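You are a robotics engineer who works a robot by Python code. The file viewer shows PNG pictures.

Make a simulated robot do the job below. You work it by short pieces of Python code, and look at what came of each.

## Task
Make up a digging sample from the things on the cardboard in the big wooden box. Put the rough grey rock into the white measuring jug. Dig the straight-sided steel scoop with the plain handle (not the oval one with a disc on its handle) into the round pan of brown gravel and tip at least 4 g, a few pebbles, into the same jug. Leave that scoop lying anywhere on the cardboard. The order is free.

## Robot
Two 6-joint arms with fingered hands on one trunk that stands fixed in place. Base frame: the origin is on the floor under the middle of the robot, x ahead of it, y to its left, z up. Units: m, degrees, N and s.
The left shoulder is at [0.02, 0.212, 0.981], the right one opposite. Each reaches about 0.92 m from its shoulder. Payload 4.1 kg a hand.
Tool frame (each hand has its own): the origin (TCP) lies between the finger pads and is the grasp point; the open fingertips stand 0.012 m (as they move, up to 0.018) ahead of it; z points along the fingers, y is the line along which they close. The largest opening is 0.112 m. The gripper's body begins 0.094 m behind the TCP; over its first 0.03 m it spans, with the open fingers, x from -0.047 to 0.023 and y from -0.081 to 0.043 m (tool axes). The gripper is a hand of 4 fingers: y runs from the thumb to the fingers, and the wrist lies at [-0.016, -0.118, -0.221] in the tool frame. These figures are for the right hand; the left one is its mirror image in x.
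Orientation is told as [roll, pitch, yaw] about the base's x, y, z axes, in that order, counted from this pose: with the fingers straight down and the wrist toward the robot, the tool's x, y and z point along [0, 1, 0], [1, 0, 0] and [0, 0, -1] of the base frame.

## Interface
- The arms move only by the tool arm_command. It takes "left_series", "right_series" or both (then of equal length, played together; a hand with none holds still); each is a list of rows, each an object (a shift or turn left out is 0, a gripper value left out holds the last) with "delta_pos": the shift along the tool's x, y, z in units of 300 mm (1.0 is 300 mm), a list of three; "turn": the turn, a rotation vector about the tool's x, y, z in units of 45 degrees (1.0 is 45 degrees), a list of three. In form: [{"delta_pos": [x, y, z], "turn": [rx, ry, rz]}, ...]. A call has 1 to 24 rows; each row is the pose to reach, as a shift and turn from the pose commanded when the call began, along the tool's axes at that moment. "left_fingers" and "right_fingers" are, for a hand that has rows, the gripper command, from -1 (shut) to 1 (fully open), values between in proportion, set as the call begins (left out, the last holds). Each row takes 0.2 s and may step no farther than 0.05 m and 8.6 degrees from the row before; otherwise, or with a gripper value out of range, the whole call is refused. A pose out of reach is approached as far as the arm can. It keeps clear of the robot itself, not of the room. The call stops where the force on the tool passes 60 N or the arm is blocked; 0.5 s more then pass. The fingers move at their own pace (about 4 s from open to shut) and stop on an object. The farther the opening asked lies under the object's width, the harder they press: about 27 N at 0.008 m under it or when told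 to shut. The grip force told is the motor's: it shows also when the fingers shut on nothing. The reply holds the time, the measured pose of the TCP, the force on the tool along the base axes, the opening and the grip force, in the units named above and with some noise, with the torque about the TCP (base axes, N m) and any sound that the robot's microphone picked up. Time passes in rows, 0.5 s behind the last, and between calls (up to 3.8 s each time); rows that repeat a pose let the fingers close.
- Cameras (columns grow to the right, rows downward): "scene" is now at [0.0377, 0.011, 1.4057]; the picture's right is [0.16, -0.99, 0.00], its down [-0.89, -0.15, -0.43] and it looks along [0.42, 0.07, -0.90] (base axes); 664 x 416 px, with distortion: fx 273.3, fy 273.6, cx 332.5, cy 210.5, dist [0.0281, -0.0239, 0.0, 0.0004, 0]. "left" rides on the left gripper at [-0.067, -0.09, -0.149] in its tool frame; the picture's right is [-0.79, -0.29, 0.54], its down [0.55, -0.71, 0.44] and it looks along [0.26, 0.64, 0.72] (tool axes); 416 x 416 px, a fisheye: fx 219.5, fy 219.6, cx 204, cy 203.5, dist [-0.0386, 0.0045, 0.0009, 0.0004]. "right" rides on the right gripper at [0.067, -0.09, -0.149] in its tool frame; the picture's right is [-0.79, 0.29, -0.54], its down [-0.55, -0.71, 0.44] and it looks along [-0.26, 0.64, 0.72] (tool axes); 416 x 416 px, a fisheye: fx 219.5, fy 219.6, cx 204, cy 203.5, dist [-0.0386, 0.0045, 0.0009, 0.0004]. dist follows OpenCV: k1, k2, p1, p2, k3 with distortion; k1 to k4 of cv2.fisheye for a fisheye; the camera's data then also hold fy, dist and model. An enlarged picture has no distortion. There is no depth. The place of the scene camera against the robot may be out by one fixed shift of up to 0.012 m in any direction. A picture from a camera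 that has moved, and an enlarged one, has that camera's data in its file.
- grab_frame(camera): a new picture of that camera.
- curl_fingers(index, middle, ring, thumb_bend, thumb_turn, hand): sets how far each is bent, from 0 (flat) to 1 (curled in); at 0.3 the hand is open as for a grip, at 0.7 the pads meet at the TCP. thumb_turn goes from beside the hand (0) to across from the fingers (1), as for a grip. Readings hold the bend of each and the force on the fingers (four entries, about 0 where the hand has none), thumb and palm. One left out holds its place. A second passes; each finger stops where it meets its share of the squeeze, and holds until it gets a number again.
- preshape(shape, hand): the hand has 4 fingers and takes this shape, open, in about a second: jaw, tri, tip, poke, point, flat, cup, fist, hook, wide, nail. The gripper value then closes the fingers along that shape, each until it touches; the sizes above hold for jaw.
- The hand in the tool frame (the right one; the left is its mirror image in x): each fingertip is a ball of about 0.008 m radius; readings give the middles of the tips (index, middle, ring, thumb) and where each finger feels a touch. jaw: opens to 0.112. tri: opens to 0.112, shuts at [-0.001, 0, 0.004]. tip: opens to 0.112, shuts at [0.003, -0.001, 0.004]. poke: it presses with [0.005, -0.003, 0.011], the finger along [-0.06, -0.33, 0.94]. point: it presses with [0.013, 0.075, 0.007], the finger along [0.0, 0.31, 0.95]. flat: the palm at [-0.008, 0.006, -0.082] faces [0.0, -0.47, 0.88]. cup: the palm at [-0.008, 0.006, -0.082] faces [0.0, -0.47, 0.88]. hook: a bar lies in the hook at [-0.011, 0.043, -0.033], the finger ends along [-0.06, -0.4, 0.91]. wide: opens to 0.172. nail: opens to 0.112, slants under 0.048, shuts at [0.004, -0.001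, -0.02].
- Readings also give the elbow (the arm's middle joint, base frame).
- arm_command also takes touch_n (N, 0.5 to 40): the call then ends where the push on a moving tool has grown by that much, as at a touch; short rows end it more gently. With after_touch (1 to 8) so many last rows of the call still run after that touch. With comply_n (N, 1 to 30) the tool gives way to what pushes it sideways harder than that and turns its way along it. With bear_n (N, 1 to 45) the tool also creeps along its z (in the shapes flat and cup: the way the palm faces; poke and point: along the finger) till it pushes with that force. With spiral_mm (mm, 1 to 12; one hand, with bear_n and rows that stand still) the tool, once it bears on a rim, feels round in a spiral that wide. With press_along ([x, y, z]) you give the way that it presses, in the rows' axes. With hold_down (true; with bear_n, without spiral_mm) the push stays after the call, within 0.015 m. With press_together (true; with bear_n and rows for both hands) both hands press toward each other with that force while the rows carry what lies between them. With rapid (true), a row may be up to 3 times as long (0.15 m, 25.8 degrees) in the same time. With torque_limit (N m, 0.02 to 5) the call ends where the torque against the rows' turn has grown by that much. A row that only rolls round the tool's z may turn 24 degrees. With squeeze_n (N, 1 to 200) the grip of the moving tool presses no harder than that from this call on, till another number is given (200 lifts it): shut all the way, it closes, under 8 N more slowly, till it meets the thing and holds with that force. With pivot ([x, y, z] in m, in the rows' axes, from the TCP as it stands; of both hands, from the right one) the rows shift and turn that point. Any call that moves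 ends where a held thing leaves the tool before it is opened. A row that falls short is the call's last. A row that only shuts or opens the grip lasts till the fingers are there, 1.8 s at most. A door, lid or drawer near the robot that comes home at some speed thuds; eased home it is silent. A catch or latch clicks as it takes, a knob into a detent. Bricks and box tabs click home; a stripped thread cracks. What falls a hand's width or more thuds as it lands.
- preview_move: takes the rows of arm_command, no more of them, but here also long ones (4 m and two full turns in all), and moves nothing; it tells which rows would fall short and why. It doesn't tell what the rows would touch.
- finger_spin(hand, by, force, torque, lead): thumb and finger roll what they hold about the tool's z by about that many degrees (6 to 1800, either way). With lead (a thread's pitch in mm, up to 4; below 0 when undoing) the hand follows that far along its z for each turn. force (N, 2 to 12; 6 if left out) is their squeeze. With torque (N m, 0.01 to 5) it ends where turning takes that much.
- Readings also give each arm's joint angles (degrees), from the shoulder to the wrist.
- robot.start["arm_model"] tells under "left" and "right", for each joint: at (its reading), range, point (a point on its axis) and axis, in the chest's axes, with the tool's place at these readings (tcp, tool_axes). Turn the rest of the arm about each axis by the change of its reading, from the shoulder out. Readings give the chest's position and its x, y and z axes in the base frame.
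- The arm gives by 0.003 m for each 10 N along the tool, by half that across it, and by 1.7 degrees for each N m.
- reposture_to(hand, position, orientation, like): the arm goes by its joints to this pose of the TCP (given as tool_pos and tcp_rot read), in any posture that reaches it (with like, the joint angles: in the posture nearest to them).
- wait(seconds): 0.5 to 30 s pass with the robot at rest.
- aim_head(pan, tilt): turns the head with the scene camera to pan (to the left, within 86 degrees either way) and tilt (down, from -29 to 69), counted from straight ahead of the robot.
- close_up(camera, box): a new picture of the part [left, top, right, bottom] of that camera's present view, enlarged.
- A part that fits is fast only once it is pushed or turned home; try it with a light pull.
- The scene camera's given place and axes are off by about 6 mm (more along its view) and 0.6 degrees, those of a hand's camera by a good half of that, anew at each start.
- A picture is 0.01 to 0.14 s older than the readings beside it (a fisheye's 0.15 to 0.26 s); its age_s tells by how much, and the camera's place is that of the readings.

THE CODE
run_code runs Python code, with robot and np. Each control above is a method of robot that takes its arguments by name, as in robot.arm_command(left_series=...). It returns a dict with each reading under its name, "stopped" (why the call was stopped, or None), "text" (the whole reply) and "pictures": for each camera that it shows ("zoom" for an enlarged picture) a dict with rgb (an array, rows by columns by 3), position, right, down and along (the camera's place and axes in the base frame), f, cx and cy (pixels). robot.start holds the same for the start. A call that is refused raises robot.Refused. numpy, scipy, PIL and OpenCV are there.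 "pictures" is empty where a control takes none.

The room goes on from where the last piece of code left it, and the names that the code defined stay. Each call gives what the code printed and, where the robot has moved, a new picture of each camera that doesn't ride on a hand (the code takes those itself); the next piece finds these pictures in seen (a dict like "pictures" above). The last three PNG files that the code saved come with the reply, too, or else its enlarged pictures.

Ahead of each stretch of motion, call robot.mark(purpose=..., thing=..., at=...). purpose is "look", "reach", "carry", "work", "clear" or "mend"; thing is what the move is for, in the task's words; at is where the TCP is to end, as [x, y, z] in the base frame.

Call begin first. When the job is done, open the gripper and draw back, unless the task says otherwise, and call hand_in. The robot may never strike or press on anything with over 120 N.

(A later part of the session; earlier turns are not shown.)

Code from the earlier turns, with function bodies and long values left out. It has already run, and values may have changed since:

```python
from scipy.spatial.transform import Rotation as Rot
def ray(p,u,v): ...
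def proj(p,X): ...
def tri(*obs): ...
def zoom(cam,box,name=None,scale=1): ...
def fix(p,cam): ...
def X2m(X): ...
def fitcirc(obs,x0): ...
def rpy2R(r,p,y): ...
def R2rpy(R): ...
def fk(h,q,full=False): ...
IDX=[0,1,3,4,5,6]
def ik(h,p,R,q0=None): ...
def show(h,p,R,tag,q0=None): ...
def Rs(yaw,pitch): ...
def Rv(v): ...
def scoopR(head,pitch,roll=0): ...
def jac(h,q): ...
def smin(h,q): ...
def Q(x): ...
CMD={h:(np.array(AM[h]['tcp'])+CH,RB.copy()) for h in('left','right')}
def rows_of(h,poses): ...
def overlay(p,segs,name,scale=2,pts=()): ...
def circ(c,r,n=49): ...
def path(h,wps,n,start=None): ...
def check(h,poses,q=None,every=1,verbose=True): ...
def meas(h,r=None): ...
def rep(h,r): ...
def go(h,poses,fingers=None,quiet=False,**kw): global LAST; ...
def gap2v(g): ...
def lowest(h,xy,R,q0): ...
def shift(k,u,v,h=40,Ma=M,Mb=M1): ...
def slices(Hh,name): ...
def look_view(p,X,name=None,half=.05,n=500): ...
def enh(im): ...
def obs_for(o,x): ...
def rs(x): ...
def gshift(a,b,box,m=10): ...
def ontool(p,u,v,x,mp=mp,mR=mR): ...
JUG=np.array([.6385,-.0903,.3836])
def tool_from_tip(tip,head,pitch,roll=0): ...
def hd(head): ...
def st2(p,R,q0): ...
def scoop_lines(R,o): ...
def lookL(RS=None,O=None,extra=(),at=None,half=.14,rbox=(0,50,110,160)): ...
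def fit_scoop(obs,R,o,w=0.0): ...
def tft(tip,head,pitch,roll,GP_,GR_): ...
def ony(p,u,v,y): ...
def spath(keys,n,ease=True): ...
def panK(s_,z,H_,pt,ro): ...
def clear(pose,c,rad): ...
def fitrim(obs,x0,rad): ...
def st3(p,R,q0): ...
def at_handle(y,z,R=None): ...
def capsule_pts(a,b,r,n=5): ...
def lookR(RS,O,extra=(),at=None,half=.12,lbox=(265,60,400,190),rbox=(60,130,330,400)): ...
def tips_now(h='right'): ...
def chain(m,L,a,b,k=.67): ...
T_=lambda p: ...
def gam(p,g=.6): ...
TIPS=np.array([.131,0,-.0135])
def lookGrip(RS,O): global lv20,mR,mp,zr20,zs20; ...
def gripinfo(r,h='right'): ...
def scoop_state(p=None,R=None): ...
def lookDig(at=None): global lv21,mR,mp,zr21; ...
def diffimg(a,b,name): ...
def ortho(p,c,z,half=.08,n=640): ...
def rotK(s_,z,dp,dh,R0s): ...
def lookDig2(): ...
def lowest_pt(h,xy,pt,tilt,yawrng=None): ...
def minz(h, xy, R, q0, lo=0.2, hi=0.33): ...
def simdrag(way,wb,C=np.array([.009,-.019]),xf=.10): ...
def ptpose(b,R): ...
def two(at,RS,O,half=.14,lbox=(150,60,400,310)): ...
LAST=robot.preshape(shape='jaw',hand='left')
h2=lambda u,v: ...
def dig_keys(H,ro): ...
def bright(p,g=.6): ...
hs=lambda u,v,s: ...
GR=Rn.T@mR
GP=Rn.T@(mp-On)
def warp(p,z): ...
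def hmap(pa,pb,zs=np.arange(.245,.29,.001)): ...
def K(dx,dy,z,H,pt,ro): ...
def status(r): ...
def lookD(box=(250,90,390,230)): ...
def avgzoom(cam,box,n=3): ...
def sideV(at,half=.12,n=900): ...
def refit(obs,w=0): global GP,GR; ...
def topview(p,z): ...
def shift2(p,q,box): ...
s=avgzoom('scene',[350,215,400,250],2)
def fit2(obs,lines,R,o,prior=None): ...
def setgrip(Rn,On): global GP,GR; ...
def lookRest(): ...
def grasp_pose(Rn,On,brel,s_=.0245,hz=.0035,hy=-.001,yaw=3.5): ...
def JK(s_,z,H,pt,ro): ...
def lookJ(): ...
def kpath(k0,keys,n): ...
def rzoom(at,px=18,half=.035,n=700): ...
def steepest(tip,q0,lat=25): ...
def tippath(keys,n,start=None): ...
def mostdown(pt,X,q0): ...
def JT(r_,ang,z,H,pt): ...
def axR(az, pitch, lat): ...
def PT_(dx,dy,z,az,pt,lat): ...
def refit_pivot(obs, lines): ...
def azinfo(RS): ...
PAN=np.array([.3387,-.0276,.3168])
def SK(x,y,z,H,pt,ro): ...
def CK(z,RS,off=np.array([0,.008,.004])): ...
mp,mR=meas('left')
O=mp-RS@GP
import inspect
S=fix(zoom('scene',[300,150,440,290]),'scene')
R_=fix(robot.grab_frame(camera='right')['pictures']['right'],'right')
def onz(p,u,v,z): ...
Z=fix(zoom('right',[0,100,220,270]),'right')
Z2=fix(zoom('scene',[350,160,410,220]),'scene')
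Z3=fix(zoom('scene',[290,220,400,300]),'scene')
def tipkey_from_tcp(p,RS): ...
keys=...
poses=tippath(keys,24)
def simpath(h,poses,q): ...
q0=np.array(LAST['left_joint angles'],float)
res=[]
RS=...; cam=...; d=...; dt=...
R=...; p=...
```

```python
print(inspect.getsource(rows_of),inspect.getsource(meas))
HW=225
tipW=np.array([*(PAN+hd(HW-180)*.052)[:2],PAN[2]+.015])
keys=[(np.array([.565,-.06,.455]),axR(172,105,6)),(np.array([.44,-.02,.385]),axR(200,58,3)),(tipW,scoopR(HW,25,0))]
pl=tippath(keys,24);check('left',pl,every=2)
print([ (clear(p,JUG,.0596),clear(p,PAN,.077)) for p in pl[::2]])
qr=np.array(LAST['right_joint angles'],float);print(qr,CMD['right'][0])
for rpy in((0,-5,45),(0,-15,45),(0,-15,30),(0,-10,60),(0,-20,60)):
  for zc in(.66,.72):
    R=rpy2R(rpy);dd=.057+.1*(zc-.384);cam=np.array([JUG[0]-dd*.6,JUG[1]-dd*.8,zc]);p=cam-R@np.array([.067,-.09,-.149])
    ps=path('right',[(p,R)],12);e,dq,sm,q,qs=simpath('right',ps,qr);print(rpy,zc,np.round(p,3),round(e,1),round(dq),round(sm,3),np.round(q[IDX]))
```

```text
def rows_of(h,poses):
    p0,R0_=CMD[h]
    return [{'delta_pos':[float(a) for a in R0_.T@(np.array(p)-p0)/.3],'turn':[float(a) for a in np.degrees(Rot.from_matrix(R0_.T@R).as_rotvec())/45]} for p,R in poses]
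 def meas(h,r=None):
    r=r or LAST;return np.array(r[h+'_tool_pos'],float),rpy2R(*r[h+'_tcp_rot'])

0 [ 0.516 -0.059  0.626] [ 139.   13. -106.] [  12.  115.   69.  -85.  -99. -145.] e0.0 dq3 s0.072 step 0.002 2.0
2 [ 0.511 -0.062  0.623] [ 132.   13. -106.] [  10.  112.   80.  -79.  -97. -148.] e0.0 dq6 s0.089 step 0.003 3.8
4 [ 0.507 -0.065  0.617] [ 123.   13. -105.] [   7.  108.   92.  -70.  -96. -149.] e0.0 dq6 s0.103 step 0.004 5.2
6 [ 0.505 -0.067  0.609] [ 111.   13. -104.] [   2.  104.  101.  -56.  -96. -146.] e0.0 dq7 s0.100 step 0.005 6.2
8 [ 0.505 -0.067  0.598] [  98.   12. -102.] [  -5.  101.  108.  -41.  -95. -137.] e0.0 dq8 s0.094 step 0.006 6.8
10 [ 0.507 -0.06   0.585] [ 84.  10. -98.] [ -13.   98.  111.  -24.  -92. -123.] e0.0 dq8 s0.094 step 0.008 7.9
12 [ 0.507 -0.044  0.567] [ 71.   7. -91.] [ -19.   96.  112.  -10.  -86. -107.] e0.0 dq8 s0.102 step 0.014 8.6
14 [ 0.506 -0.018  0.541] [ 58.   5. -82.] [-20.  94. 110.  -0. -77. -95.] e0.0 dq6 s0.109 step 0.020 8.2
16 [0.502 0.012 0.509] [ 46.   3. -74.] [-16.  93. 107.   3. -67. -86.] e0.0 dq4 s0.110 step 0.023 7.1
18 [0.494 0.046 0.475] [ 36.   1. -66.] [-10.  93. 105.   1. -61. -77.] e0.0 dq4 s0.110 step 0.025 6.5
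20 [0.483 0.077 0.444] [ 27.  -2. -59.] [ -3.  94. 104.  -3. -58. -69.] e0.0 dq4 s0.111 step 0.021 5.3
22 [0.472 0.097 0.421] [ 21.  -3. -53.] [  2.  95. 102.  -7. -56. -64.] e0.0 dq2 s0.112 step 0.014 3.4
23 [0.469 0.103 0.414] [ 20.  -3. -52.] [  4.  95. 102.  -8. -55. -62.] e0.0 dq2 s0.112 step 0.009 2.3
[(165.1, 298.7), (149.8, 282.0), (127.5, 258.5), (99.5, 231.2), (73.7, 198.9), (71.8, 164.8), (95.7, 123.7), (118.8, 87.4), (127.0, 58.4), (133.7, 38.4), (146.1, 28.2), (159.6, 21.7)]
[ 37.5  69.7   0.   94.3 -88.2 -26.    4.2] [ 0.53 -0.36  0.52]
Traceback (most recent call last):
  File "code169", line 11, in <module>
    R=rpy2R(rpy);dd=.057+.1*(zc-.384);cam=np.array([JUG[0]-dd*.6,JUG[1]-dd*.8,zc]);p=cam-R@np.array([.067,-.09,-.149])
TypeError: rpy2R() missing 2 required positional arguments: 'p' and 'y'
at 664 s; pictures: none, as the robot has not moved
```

```python
for rpy in((0,-5,45),(0,-15,45),(0,-15,30),(0,-10,60),(0,-20,60),(-10,-5,45),(-10,0,55)):
  for zc in(.66,.72):
    R=rpy2R(*rpy);dd=.057+.1*(zc-.384);cam=np.array([JUG[0]-dd*.8,JUG[1]-dd*.6,zc]);p=cam-R@np.array([.067,-.09,-.149])
    d=np.array([*JUG[:2],.24])-cam;d/=np.linalg.norm(d);dt=R.T@d;a,b,c=dt@[-.79,.29,-.54],dt@[-.55,-.71,.44],dt@[-.26,.64,.72]
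    th=np.arccos(c);rr=219.5*th*(1-.0386*th**2);u=204+rr*a/np.hypot(a,b);v=203+rr*b/np.hypot(a,b)
    ps=path('right',[(p,R)],12);e,dq,sm,q,qs=simpath('right',ps,qr);print(rpy,zc,np.round(p,3),round(u),round(v),round(e,1),round(dq),round(sm,3),np.round(q[IDX]))
```

```text
(0, -5, 45) 0.66 [ 0.691 -0.116  0.519] 92 290 0.0 8 -0.035 [ 10.  89.  62. -97. -16.  40.]
(0, -5, 45) 0.72 [ 0.686 -0.119  0.579] 91 292 0.0 6 -0.035 [  8.  79.  74. -87. -15.  32.]
(0, -15, 45) 0.66 [ 0.707 -0.1    0.539] 76 322 0.0 5 -0.039 [  9.  89.  64. -76. -24.  22.]
(0, -15, 45) 0.72 [ 0.702 -0.103  0.599] 75 324 0.0 4 -0.04 [  7.  79.  75. -70. -24.  17.]
(0, -15, 30) 0.66 [ 0.713 -0.136  0.539] 66 316 0.0 7 -0.047 [  6.  86.  68. -39. -22.  -3.]
(0, -15, 30) 0.72 [ 0.708 -0.14   0.599] 65 318 0.0 7 -0.049 [  4.  77.  78. -34. -22.  -5.]
(0, -10, 60) 0.66 [ 0.686 -0.075  0.529] 93 314 0.0 9 -0.035 [  12.   95.   47. -125.  -32.   58.]
(0, -10, 60) 0.72 [ 0.681 -0.079  0.589] 91 316 0.0 8 -0.035 [  10.   83.   65. -116.  -28.   49.]
(0, -20, 60) 0.66 [ 0.697 -0.057  0.551] 78 347 0.0 7 -0.039 [  12.   94.   51. -107.  -37.   41.]
(0, -20, 60) 0.72 [ 0.692 -0.061  0.611] 76 348 0.0 5 -0.04 [  9.  83.  67. -99. -34.  34.]
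(-10, -5, 45) 0.66 [ 0.707 -0.134  0.533] 59 268 0.0 6 -0.037 [  5.  87.  66. -51. -11.  -6.]
(-10, -5, 45) 0.72 [ 0.703 -0.138  0.593] 58 270 0.0 6 -0.037 [  2.  77.  75. -45. -10. -10.]
(-10, 0, 55) 0.66 [ 0.698 -0.12   0.525] 74 258 0.0 12 -0.035 [   9.   89.   61. -108.  -11.   38.]
(-10, 0, 55) 0.72 [ 0.693 -0.124  0.585] 72 259 0.0 8 -0.035 [  6.  79.  74. -95. -10.  28.]
at 664 s; pictures: none, as the robot has not moved
```

```python
def go2(pl,pr,lf=None,rf=None,**kw):
    global LAST
    a=dict(left_series=rows_of('left',pl),right_series=rows_of('right',pr))
    if lf is not None: a['left_fingers']=float(lf)
    if rf is not None: a['right_fingers']=float(rf)
    r=robot.arm_command(**a,**kw);LAST=r
    for h,ps in(('left',pl),('right',pr)):
        mp,mR=meas(h,r);CMD[h]=(mp,mR) if r['stopped'] else (np.array(ps[-1][0],float),ps[-1][1])
        print(h,'err mm',np.round((mp-ps[-1][0])*1000,1),'deg',round(np.degrees(Rot.from_matrix(mR@ps[-1][1].T).magnitude()),1),'F',r[h+'_force'])
    print('stopped',r['stopped'],r.get('sound'));return r
pr=[CMD['right']]*8+path('right',[((.69,-.11,.58),rpy2R(0,-12,45))],16)
robot.mark(purpose='carry',thing='straight-sided steel scoop',at=[float(x) for x in pl[-1][0]])
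r=go2(pl,pr);status(r);gripinfo(r,'left')
V=rzoom(np.array([*JUG[:2],.25]),px=40,half=.16,n=900);overlay(gam(V,.7),[],'a.png',1)
a=fix(zoom('left',[216,60,416,260]),'left');overlay(gam(a,.7),[],'b.png',2)
```

```text
left err mm [-2.2  0.5 -2.3] deg 0.3 F [0.2, -0.5, -1.5]
right err mm [-1.4 -0.2 -0.3] deg 0.1 F [-0.5, 0.7, 0.5]
stopped None None
stop None | tip rel [ 34.8  37.1 329.5] [225.1  25.   -0.2] F [0.2, -0.5, -1.5] None M(scoop) [0.   0.06 0.  ] gap 0.0094 None
   forces [11.8, 6.8, 1.7, 0.0, 20.3, 0.1] touch [[-0.0083, 0.0084, 0.0033], [0.0111, 0.0073, 0.0039], [0.0296, 0.0082, -0.0004], [0.0013, -0.0086, 0.004]]
   idx 11.8 N  out-angle -11  x-angle -17
   mid 6.8 N  out-angle -2  x-angle -1
   ring 1.7 N  out-angle -9  x-angle -8
   thumb 20.3 N  out-angle 13  x-angle 15
at 670 s; pictures: scene, a.png, b.png
```

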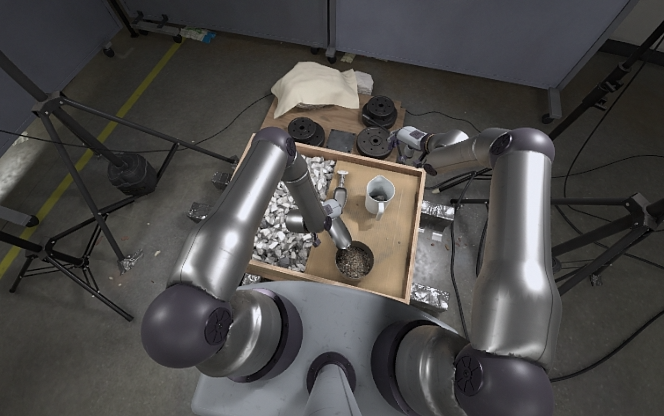

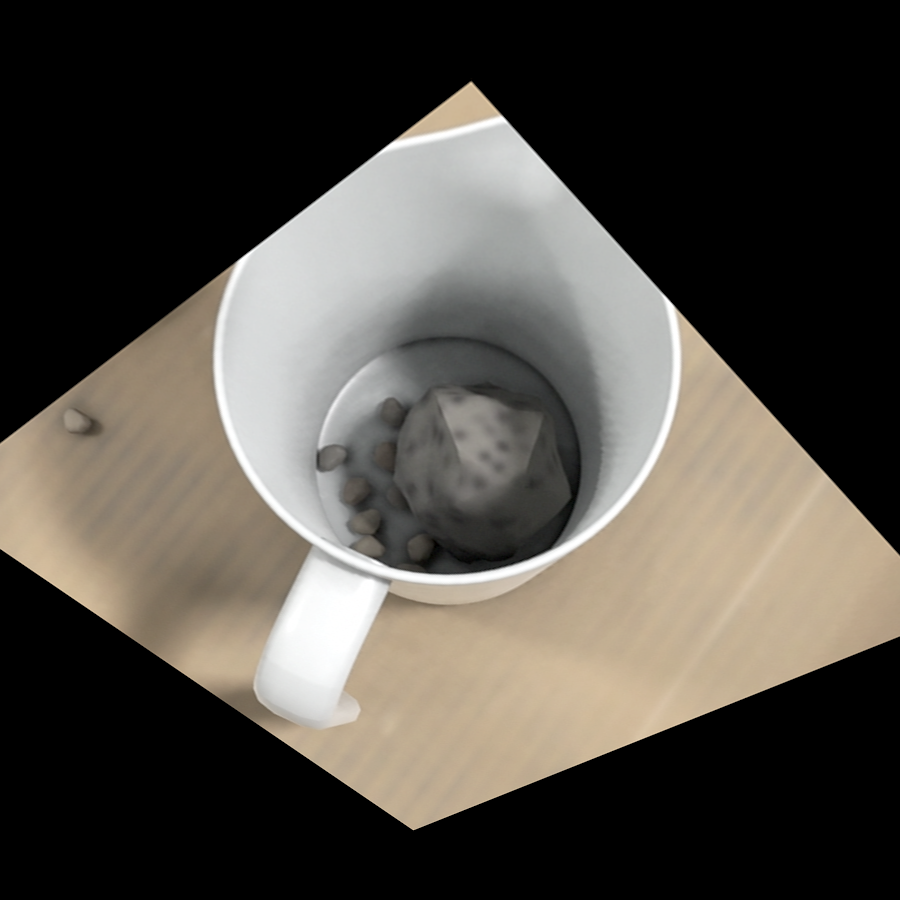

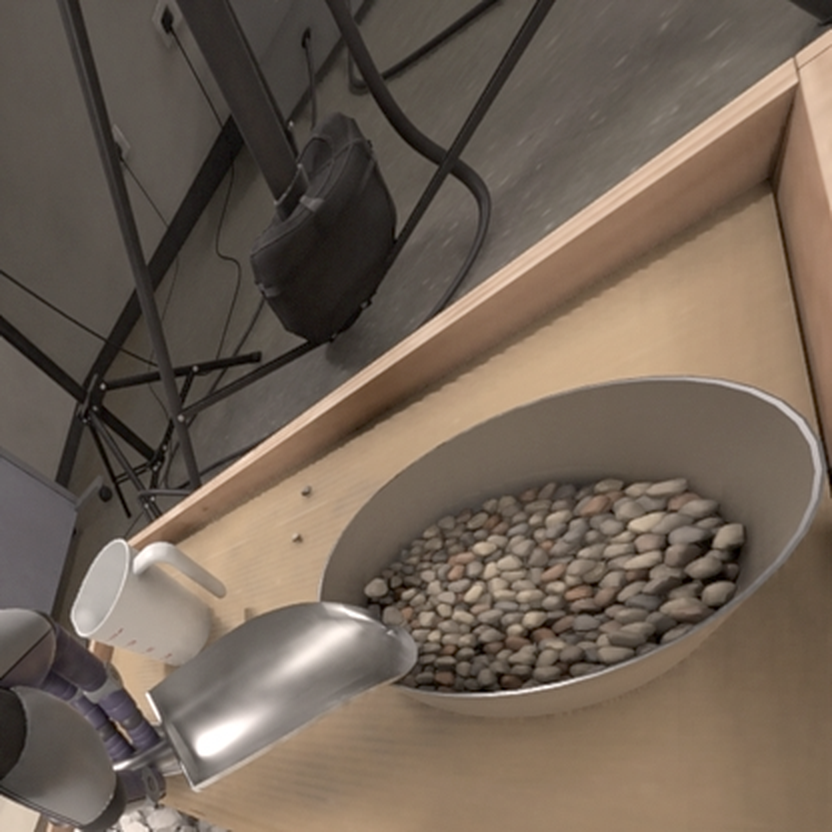

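```python
R_=fix(robot.grab_frame(camera='right')['pictures']['right'],'right')
V1=rzoom(np.array([.66,-.06,.24]),px=95,half=.26,n=1100);overlay(gam(V1,.8),[],'a.png',1)
mp,mR=meas('left');RS=mR@GR.T;O=mp-RS@GP;tipm=O+RS@TIPS;print(proj(R_,tipm))
a=avgzoom('left',[290,150,360,220],3);overlay(gam(a,.7),[],'b.png',2)
u,v=proj(fix(seen['scene'],'scene'),tipm)[0];s=avgzoom('scene',[u-25,v-25,u+25,v+20],3);overlay(gam(s,.7),[],'c.png',1.7,pts=[O+RS@np.array(x)/1000 for x in((125,8,-22),(131,-4,-22),(128,5,13))])
```

```text
Traceback (most recent call last):
  File "code172", line 3, in <module>
    V1=rzoom(np.array([.66,-.06,.24]),px=95,half=.26,n=1100);overlay(gam(V1,.8),[],'a.png',1)
  File "code131", line 4, in rzoom
    return look_view(fix(zoom('right',[u-px,v-px,u+px,v+px]),'right'),at,half=half,n=n)
                         ~~~~^^^^^^^^^^^^^^^^^^^^^^^^^^^^^^^
  File "code2", line 31, in zoom
    p=robot.close_up(camera=cam,box=[int(b) for b in box])['pictures']['zoom']
      ~~~~~~~~~~~~~~^^^^^^^^^^^^^^^^^^^^^^^^^^^^^^^^^^^^^^
Refused: -6 is not a number from 0 to 416
at 674 s; pictures: none, as the robot has not moved
```

```python
V1=look_view(fix(zoom('right',[0,200,200,400]),'right'),np.array([.62,-.06,.24]),half=.26,n=1100);overlay(gam(V1,.8),[],'a.png',1)
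mp,mR=meas('left');RS=mR@GR.T;O=mp-RS@GP;tipm=O+RS@TIPS;print(proj(R_,tipm))
a=avgzoom('left',[290,180,330,230],3);overlay(gam(a,.7),[],'b.png',2,pts=[O+RS@np.array(x)/1000 for x in((125,8,-22),(131,-4,-22),(128,5,13))])
Sc=fix(robot.grab_frame(camera='scene')['pictures']['scene'],'scene')
u,v=proj(Sc,tipm)[0];s=avgzoom('scene',[u-25,v-25,u+25,v+20],3);overlay(gam(s,.7),[],'c.png',1.7,pts=[O+RS@np.array(x)/1000 for x in((125,8,-22),(131,-4,-22),(128,5,13))])
```

```text
[[-52.585  264.6369]]
at 680 s; pictures: a.png, b.png, c.png
```

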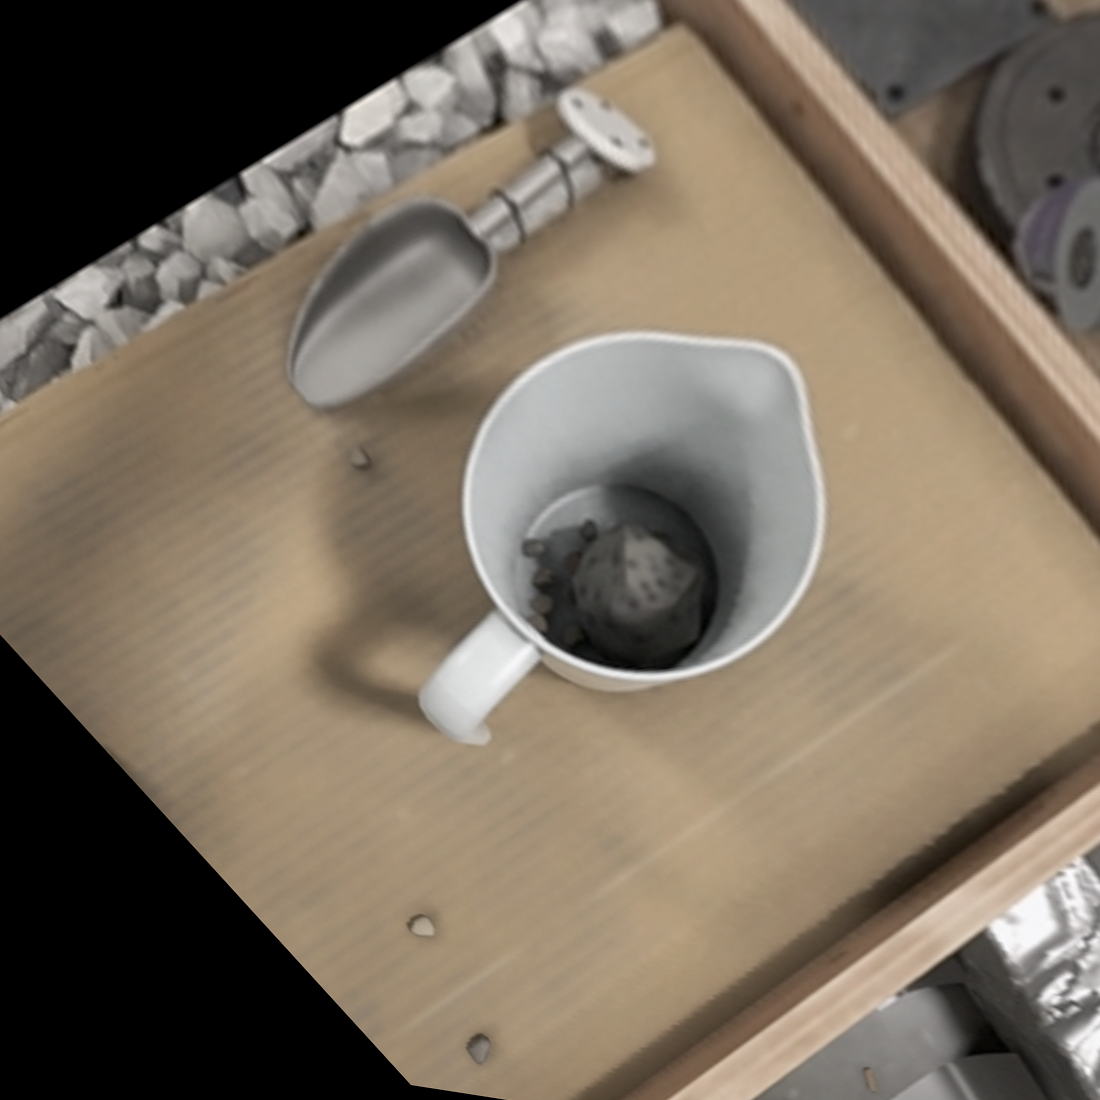

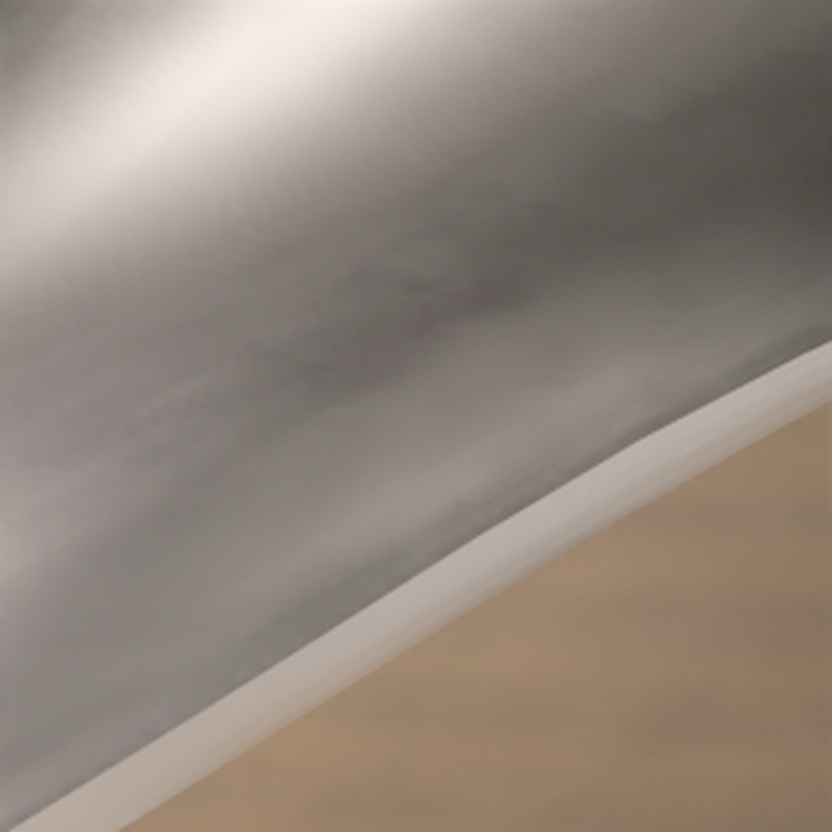

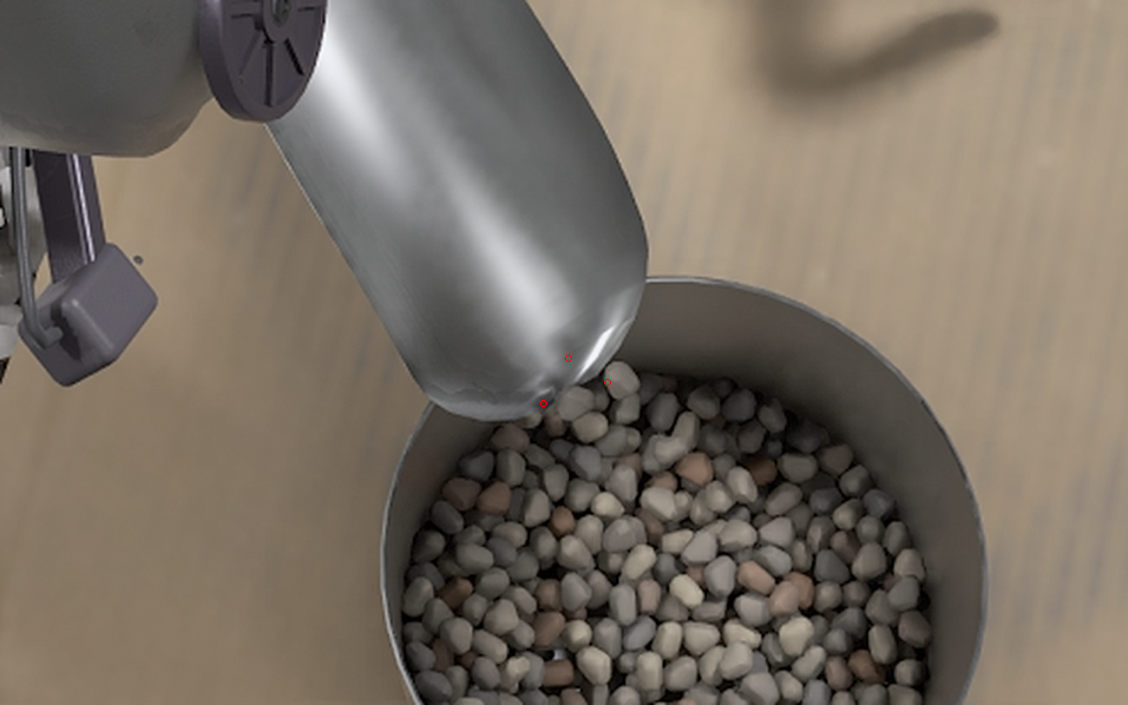

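```python
L=fix(robot.grab_frame(camera='left')['pictures']['left'],'left');u,v=proj(L,O+RS@np.array([.125,0,-.003]))[0];print(u,v)
LIPBOX=[u-28,v-28,u+28,v+28]
a=avgzoom('left',LIPBOX,3);overlay(gam(a,.7),[circ(PAN,.077)],'b.png',2,pts=[O+RS@np.array(x)/1000 for x in((125,8,-22),(131,-4,-22),(128,5,13),(131,0,-13.5))])
FT=np.array([.013,.0725,-.0006])
qr=np.array(LAST['right_joint angles'],float)
for rpy in((0,0,60),(0,0,45),(0,-8,55),(-8,0,60)):
    R=rpy2R(*rpy);p=O+RS@np.array([.105,.005,.02])-R@FT
    ps=path('right',[((.47,-.135,.48),rpy2R(0,-5,52)),(p,R)],16);e,dq,sm,q,qs=simpath('right',ps,qr);print(rpy,np.round(p,3),RS.T@R@[0,.31,.95],round(e,1),round(dq),np.round(q[IDX]))
check('right',ps,q=qr)
```

```text
337.89059377335656 159.32744510762564
(0, 0, 60) [ 0.359 -0.057  0.37 ] [ 0.1306 -0.0756 -0.9878] 0.0 7 [  6. 100. 104. -22. -42. -51.]
(0, 0, 45) [ 0.342 -0.048  0.37 ] [ 0.1212  0.0047 -0.9919] 0.0 8 [  2. 104. 107. -10. -56. -44.]
(0, -8, 55) [ 0.353 -0.054  0.36 ] [-0.0122 -0.0712 -0.9967] 0.0 8 [ 13. 104. 104. -29. -52. -50.]
(-8, 0, 60) [ 0.359 -0.057  0.372] [ 0.0959  0.0522 -0.9933] 0.0 7 [  3. 102. 106. -14. -52. -59.]
0 [ 0.685 -0.111  0.579] [  0. -12.  45.] [  7.  80.  77. -69. -22.  14.] e0.0 dq1 s-0.033 step 0.005 0.2
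1 [ 0.671 -0.115  0.574] [  0. -11.  45.] [  8.  79.  80. -65. -22.  10.] e0.0 dq4 s-0.036 step 0.015 0.6
2 [ 0.649 -0.12   0.567] [  1. -11.  46.] [  8.  77.  85. -61. -23.   5.] e0.0 dq6 s-0.039 step 0.023 0.9
3 [ 0.622 -0.125  0.558] [  1. -10.  46.] [  9.  76.  90. -56. -25.  -2.] e0.0 dq7 s-0.044 step 0.029 1.1
4 [ 0.592 -0.13   0.546] [ 1. -9. 47.] [ 10.  76.  95. -51. -26.  -9.] e0.0 dq7 s-0.050 step 0.033 1.3
5 [ 0.559 -0.133  0.531] [ 1. -8. 48.] [ 10.  76. 100. -46. -28. -17.] e0.0 dq7 s-0.056 step 0.036 1.5
6 [ 0.526 -0.134  0.514] [ 1. -7. 50.] [ 11.  77. 104. -41. -31. -24.] e0.0 dq7 s-0.063 step 0.037 1.6
7 [ 0.494 -0.135  0.496] [ 1. -6. 51.] [ 12.  78. 107. -37. -33. -31.] e0.0 dq7 s-0.070 step 0.037 1.7
8 [ 0.465 -0.135  0.476] [-0. -5. 52.] [ 13.  80. 109. -33. -36. -38.] e0.0 dq7 s-0.076 step 0.035 1.8
9 [ 0.438 -0.128  0.456] [-1. -4. 54.] [ 13.  83. 111. -30. -39. -44.] e0.0 dq6 s-0.084 step 0.034 2.0
10 [ 0.415 -0.115  0.435] [-3. -3. 55.] [ 12.  87. 111. -25. -42. -50.] e0.0 dq5 s-0.092 step 0.034 2.2
11 [ 0.395 -0.098  0.416] [-4. -2. 57.] [ 10.  92. 110. -22. -46. -54.] e0.0 dq4 s-0.100 step 0.032 2.3
12 [ 0.379 -0.082  0.398] [-6. -1. 58.] [  7.  96. 109. -18. -48. -57.] e0.0 dq4 s-0.105 step 0.028 2.1
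13 [ 0.368 -0.069  0.384] [-7. -1. 59.] [  5.  99. 108. -16. -50. -58.] e0.0 dq3 s-0.107 step 0.022 1.7
14 [ 0.361 -0.06   0.375] [-8. -0. 60.] [  4. 101. 106. -14. -51. -59.] e0.0 dq2 s-0.108 step 0.014 1.1
15 [ 0.359 -0.057  0.372] [-8.  0. 60.] [  3. 102. 106. -14. -52. -59.] e0.0 dq1 s-0.108 step 0.005 0.4
at 684 s; pictures: b.png
```

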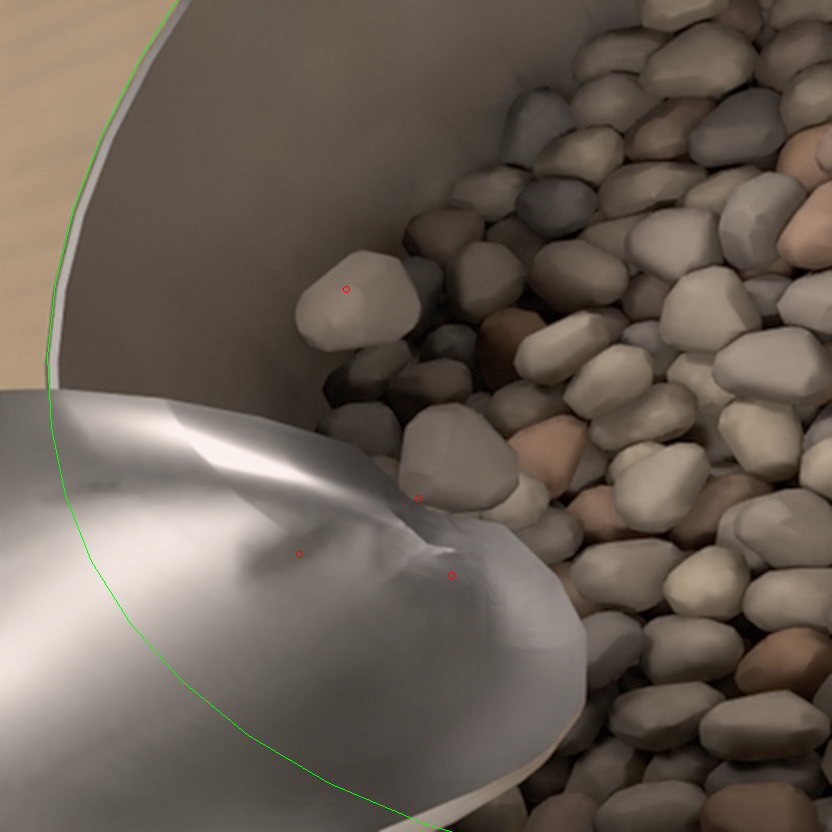

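```python
for (u1,v1),(u2,v2) in(((358,302),(622,379)),((458,458),(575,402))):
    X,e=tri((a,*hs(u1,v1,2)),(s,*hs(u2,v2,1.7)));print(np.round(RS.T@(X-O)*1000,1),e,X)
RW=rpy2R(0,-2,56)
def FP(x,y,z): return O+RS@np.array([x,y,z])/1000-RW@FT
robot.mark(purpose='mend',thing='pebbles clinging to the scoop, back into the pan',at=[float(x) for x in FP(104,4,18)])
r=robot.preshape(shape='point',hand='right');LAST=r;print(r['right_fingertips'])
FT=np.array(r['right_fingertips'][0])
ps=path('right',[((.47,-.135,.48),rpy2R(0,-5,52)),(FP(104,10,55),RW),(FP(104,4,18),RW)],20)
r=go('right',ps)
mp,mR=meas('right');ftw=mp+mR@np.array(r['right_fingertips'][0]);print(np.round(RS.T@(ftw-O)*1000,1))
a=avgzoom('left',[285,105,385,205],2);overlay(gam(a,.7),[circ(PAN,.077)],'a.png',2,pts=[ftw])
R_=fix(robot.grab_frame(camera='right')['pictures']['right'],'right');overlay(gam(R_,.7),[circ(PAN,.077)],'b.png',2,pts=[ftw])
V=rzoom(O+RS@np.array([.12,0,0]),px=40,half=.05,n=900);overlay(gam(V,.7),[circ(PAN,.077)],'c.png',1,pts=[ftw,tipm])
```

```text
[131.9   9.7   5.9] [1.1, 1.1] [ 0.374  -0.0038  0.3466]
[133.5  -0.2 -10. ] [1.0, 1.0] [0.3707 0.007  0.3316]
[[0.0124, 0.0755, -0.0031], [-0.0112, -0.0235, -0.0471], [-0.0267, -0.0249, -0.0468], [0.0196, 0.036, -0.0304]]
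stopped None t 690.3
  right_tool_pos [0.3524, -0.0544, 0.3631]
  right_tcp_rot [0.0, -1.9, 55.9]
  right_force [0.4, -0.6, -0.1]
  right_wrist_torque [-0.05, -0.03, -0.01]
  right_finger_gap 0.0
  right_gripper_force 0.1
  right_shape point
  right_bend [0.26, 1.0, 1.0, 0.98, 0.87]
  right_finger forces [0.1, 0.1, 0.0, 0.0, 0.0, 0.0]
  right_fingertips [[0.0136, 0.0717, -0.0007], [-0.0116, -0.0243, -0.0503], [-0.0264, -0.0266, -0.0562], [0.0204, 0.0342, -0.0301]]
  right_joint angles [7.7, 102.0, 0.0, 104.3, -21.0, -47.7, -50.1]
  right joints allow a turn about the tool's z of [100.0, -50.0]
err mm [-0.   0.5 -0.6] deg 0.1
[108.5   3.3  16.5]
at 691 s; pictures: scene, a.png, b.png, c.png
```

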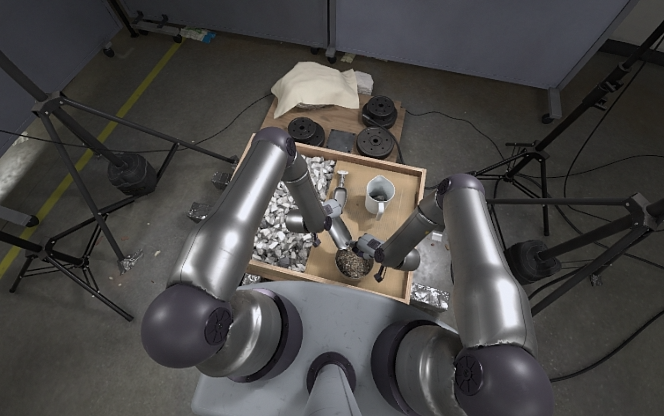

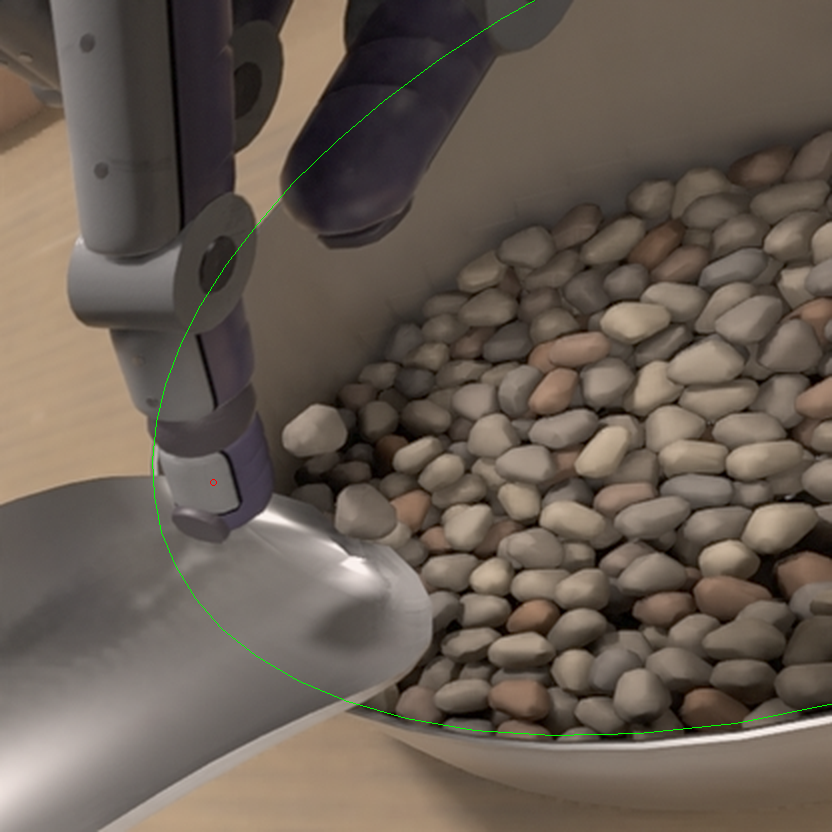

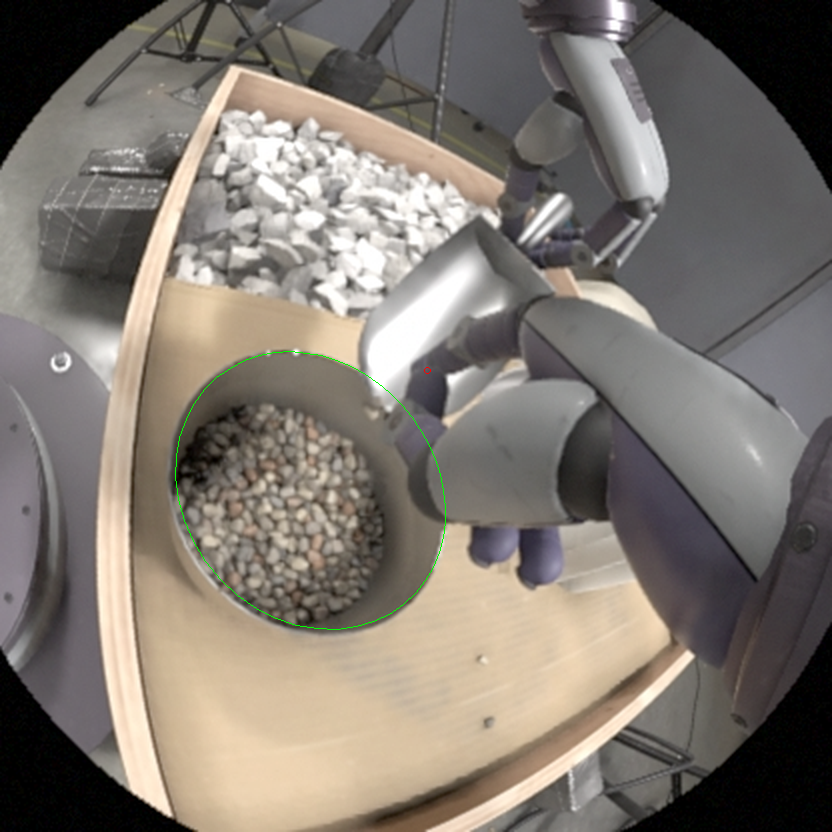

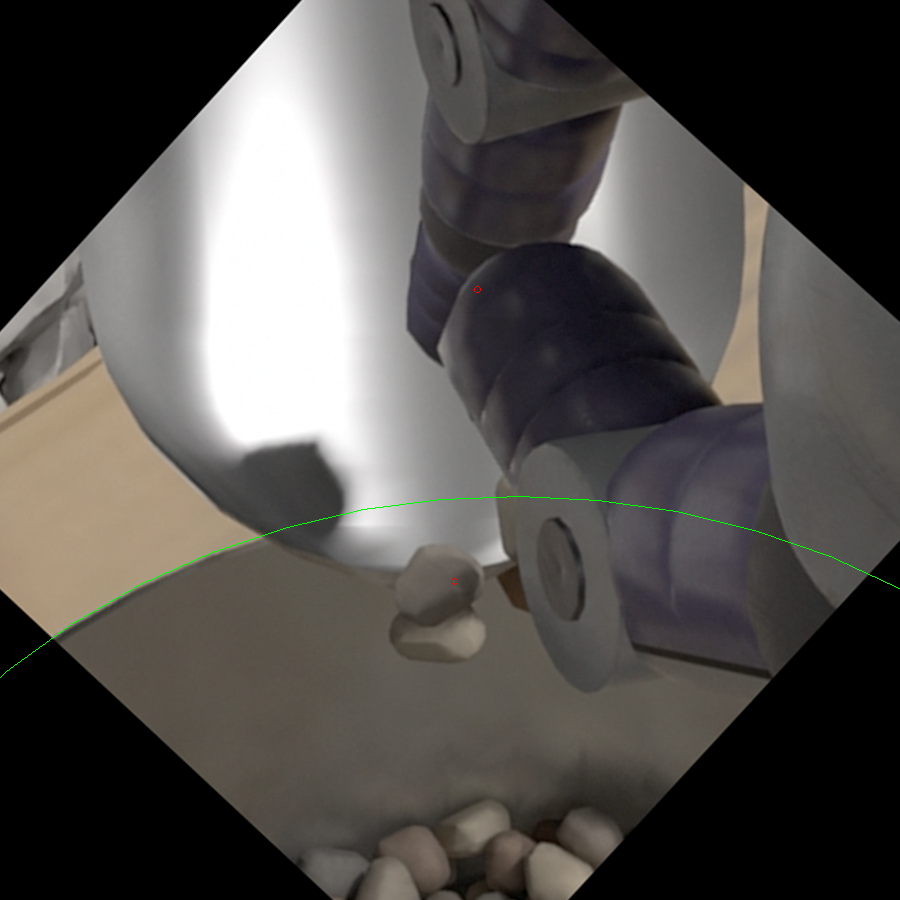

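```python
for (u1,v1),(u2,v2) in(((315,433),(540,515)),((365,512),(438,584)),((345,538),(450,575))):
    X,e=tri((a,*hs(u1,v1,2)),(V,u2,v2));print(np.round(RS.T@(X-O)*1000,1),e,X)
FT=np.array(r['right_fingertips'][0])
ps=path('right',[(FP(112,6,3),RW),(FP(122,6,-1.5),RW),(FP(133,5,-2.5),RW),(FP(143,3,-7),RW),(FP(150,2,-13),RW)],10)
robot.mark(purpose='mend',thing='pebbles clinging to the scoop, back into the pan',at=[float(x) for x in ps[-1][0]])
r=go('right',ps,quiet=True);print(r['right_force'],r['right_finger forces'],r.get('sound'))
a=avgzoom('left',[285,105,385,205],2);overlay(gam(a,.7),[circ(PAN,.077)],'a.png',2)
V=rzoom(O+RS@np.array([.12,0,0]),px=40,half=.05,n=900);overlay(gam(V,.7),[circ(PAN,.077)],'c.png',1,pts=[tipm])
```

```text
[131.4   7.6   7.5] [0.4, 0.4] [ 0.3724 -0.0025  0.3483]
[132.9  -2.4  -7.9] [0.0, 0.0] [0.369  0.0082 0.3337]
[130.3  -0.6 -13.6] [0.3, 0.3] [0.3736 0.0104 0.3296]
err mm [-1.4 -1.  -0.7] deg 0.1
[0.1, 0.7, 0.2] [0.0, 0.0, 0.0, 0.1, 0.0, 0.1] None
at 694 s; pictures: scene, a.png, c.png
```

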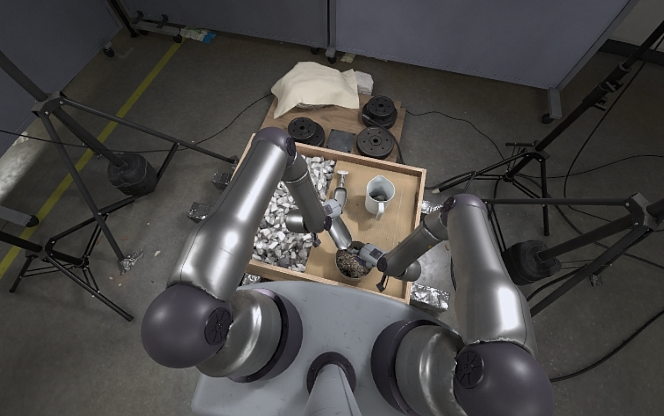

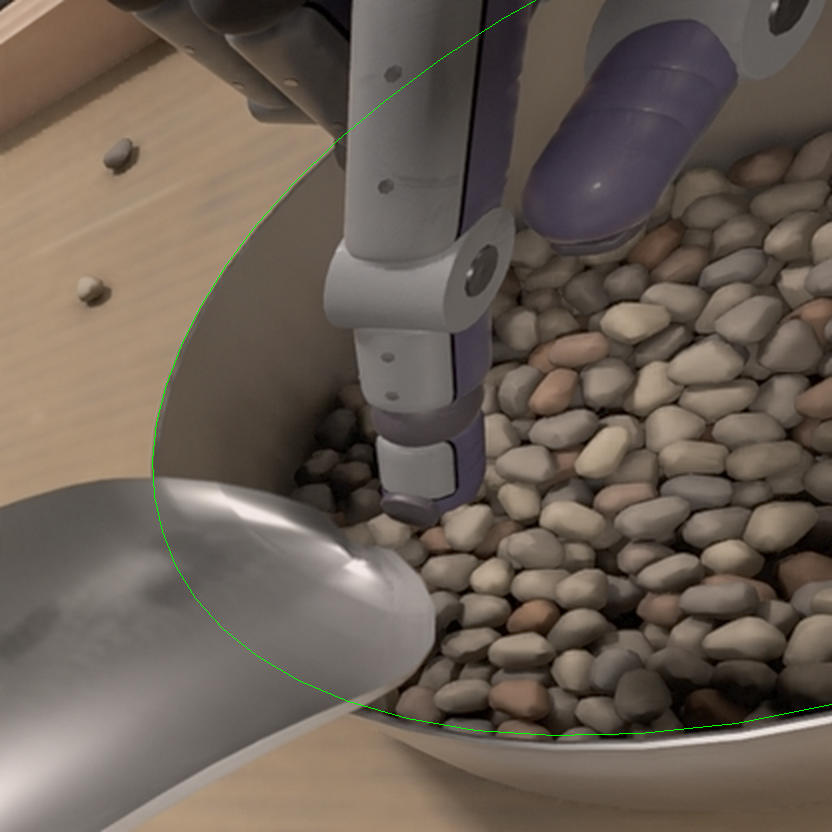

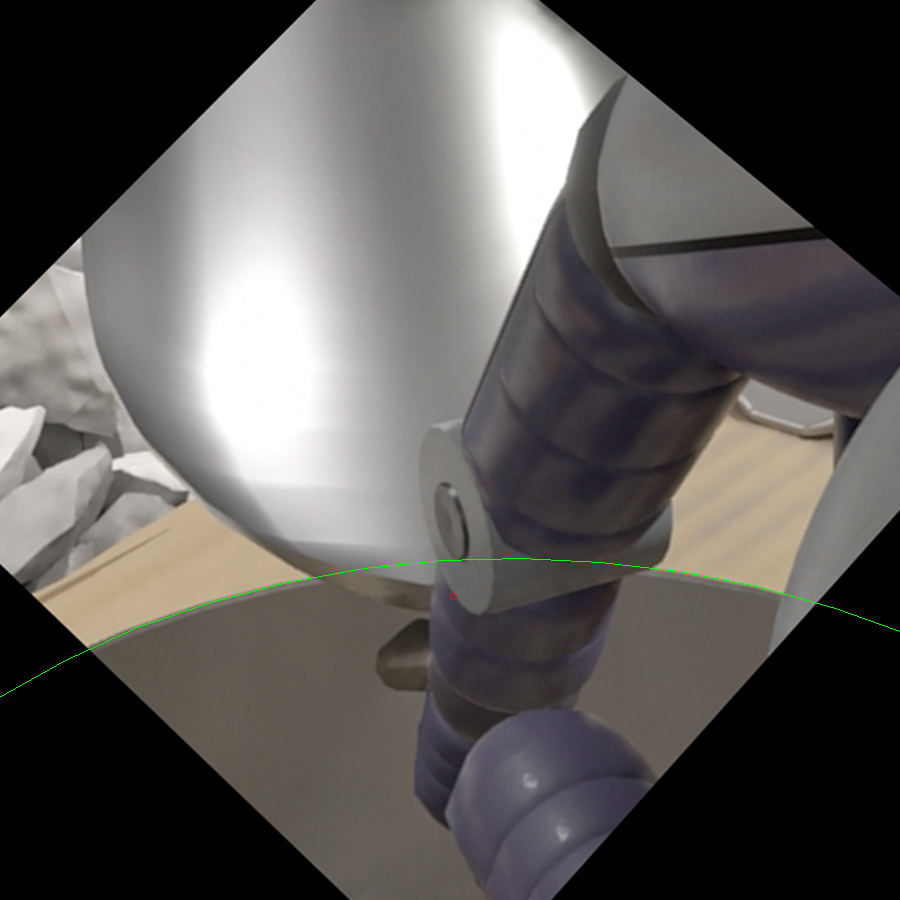

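```python
p0,R0=CMD['left'];b=hd(45)
pl=path('left',[(p0+b*.004+[0,0,-.008],R0),(p0+b*.014+[0,0,-.0098],R0),(p0+b*.027+[0,0,-.0098],R0),(p0+b*.036+[0,0,-.008],R0)],12)
p1,R1=CMD['right'];pr=path('right',[(p1+[.005,-.012,.02],R1),(p1+[.03,-.04,.035],R1)],12)
robot.mark(purpose='mend',thing='pebbles clinging to the scoop, back into the pan',at=[float(x) for x in pl[-1][0]])
r=go2(pl,pr);status(r)
mp,mR=meas('left');RS=mR@GR.T;O=mp-RS@GP;tipm=O+RS@TIPS
a=avgzoom('left',[285,105,385,205],2);overlay(gam(a,.7),[circ(PAN,.077)],'a.png',2)
V=rzoom(O+RS@np.array([.12,0,0]),px=45,half=.06,n=900);overlay(gam(V,.7),[],'c.png',1,pts=[tipm])
```

```text
left err mm [-1.8  1.1 -1.4] deg 0.3 F [0.5, -0.4, -1.0]
right err mm [-0.7 -1.3 -0.2] deg 0.1 F [0.3, -0.5, 1.1]
stopped None None
stop None | tip rel [ 60.6  63.2 322.4] [225.1  25.   -0.2] F [0.5, -0.4, -1.0] None M(scoop) [ 0.03  0.06 -0.02] gap 0.0092 None
   forces [12.6, 7.0, 1.8, 0.1, 21.1, 0.1] touch [[-0.0086, 0.0079, 0.0042], [0.0109, 0.006, 0.0041], [0.0302, 0.0076, -0.0013], [0.0018, -0.0087, 0.0039]]
at 698 s; pictures: scene, a.png, c.png
```

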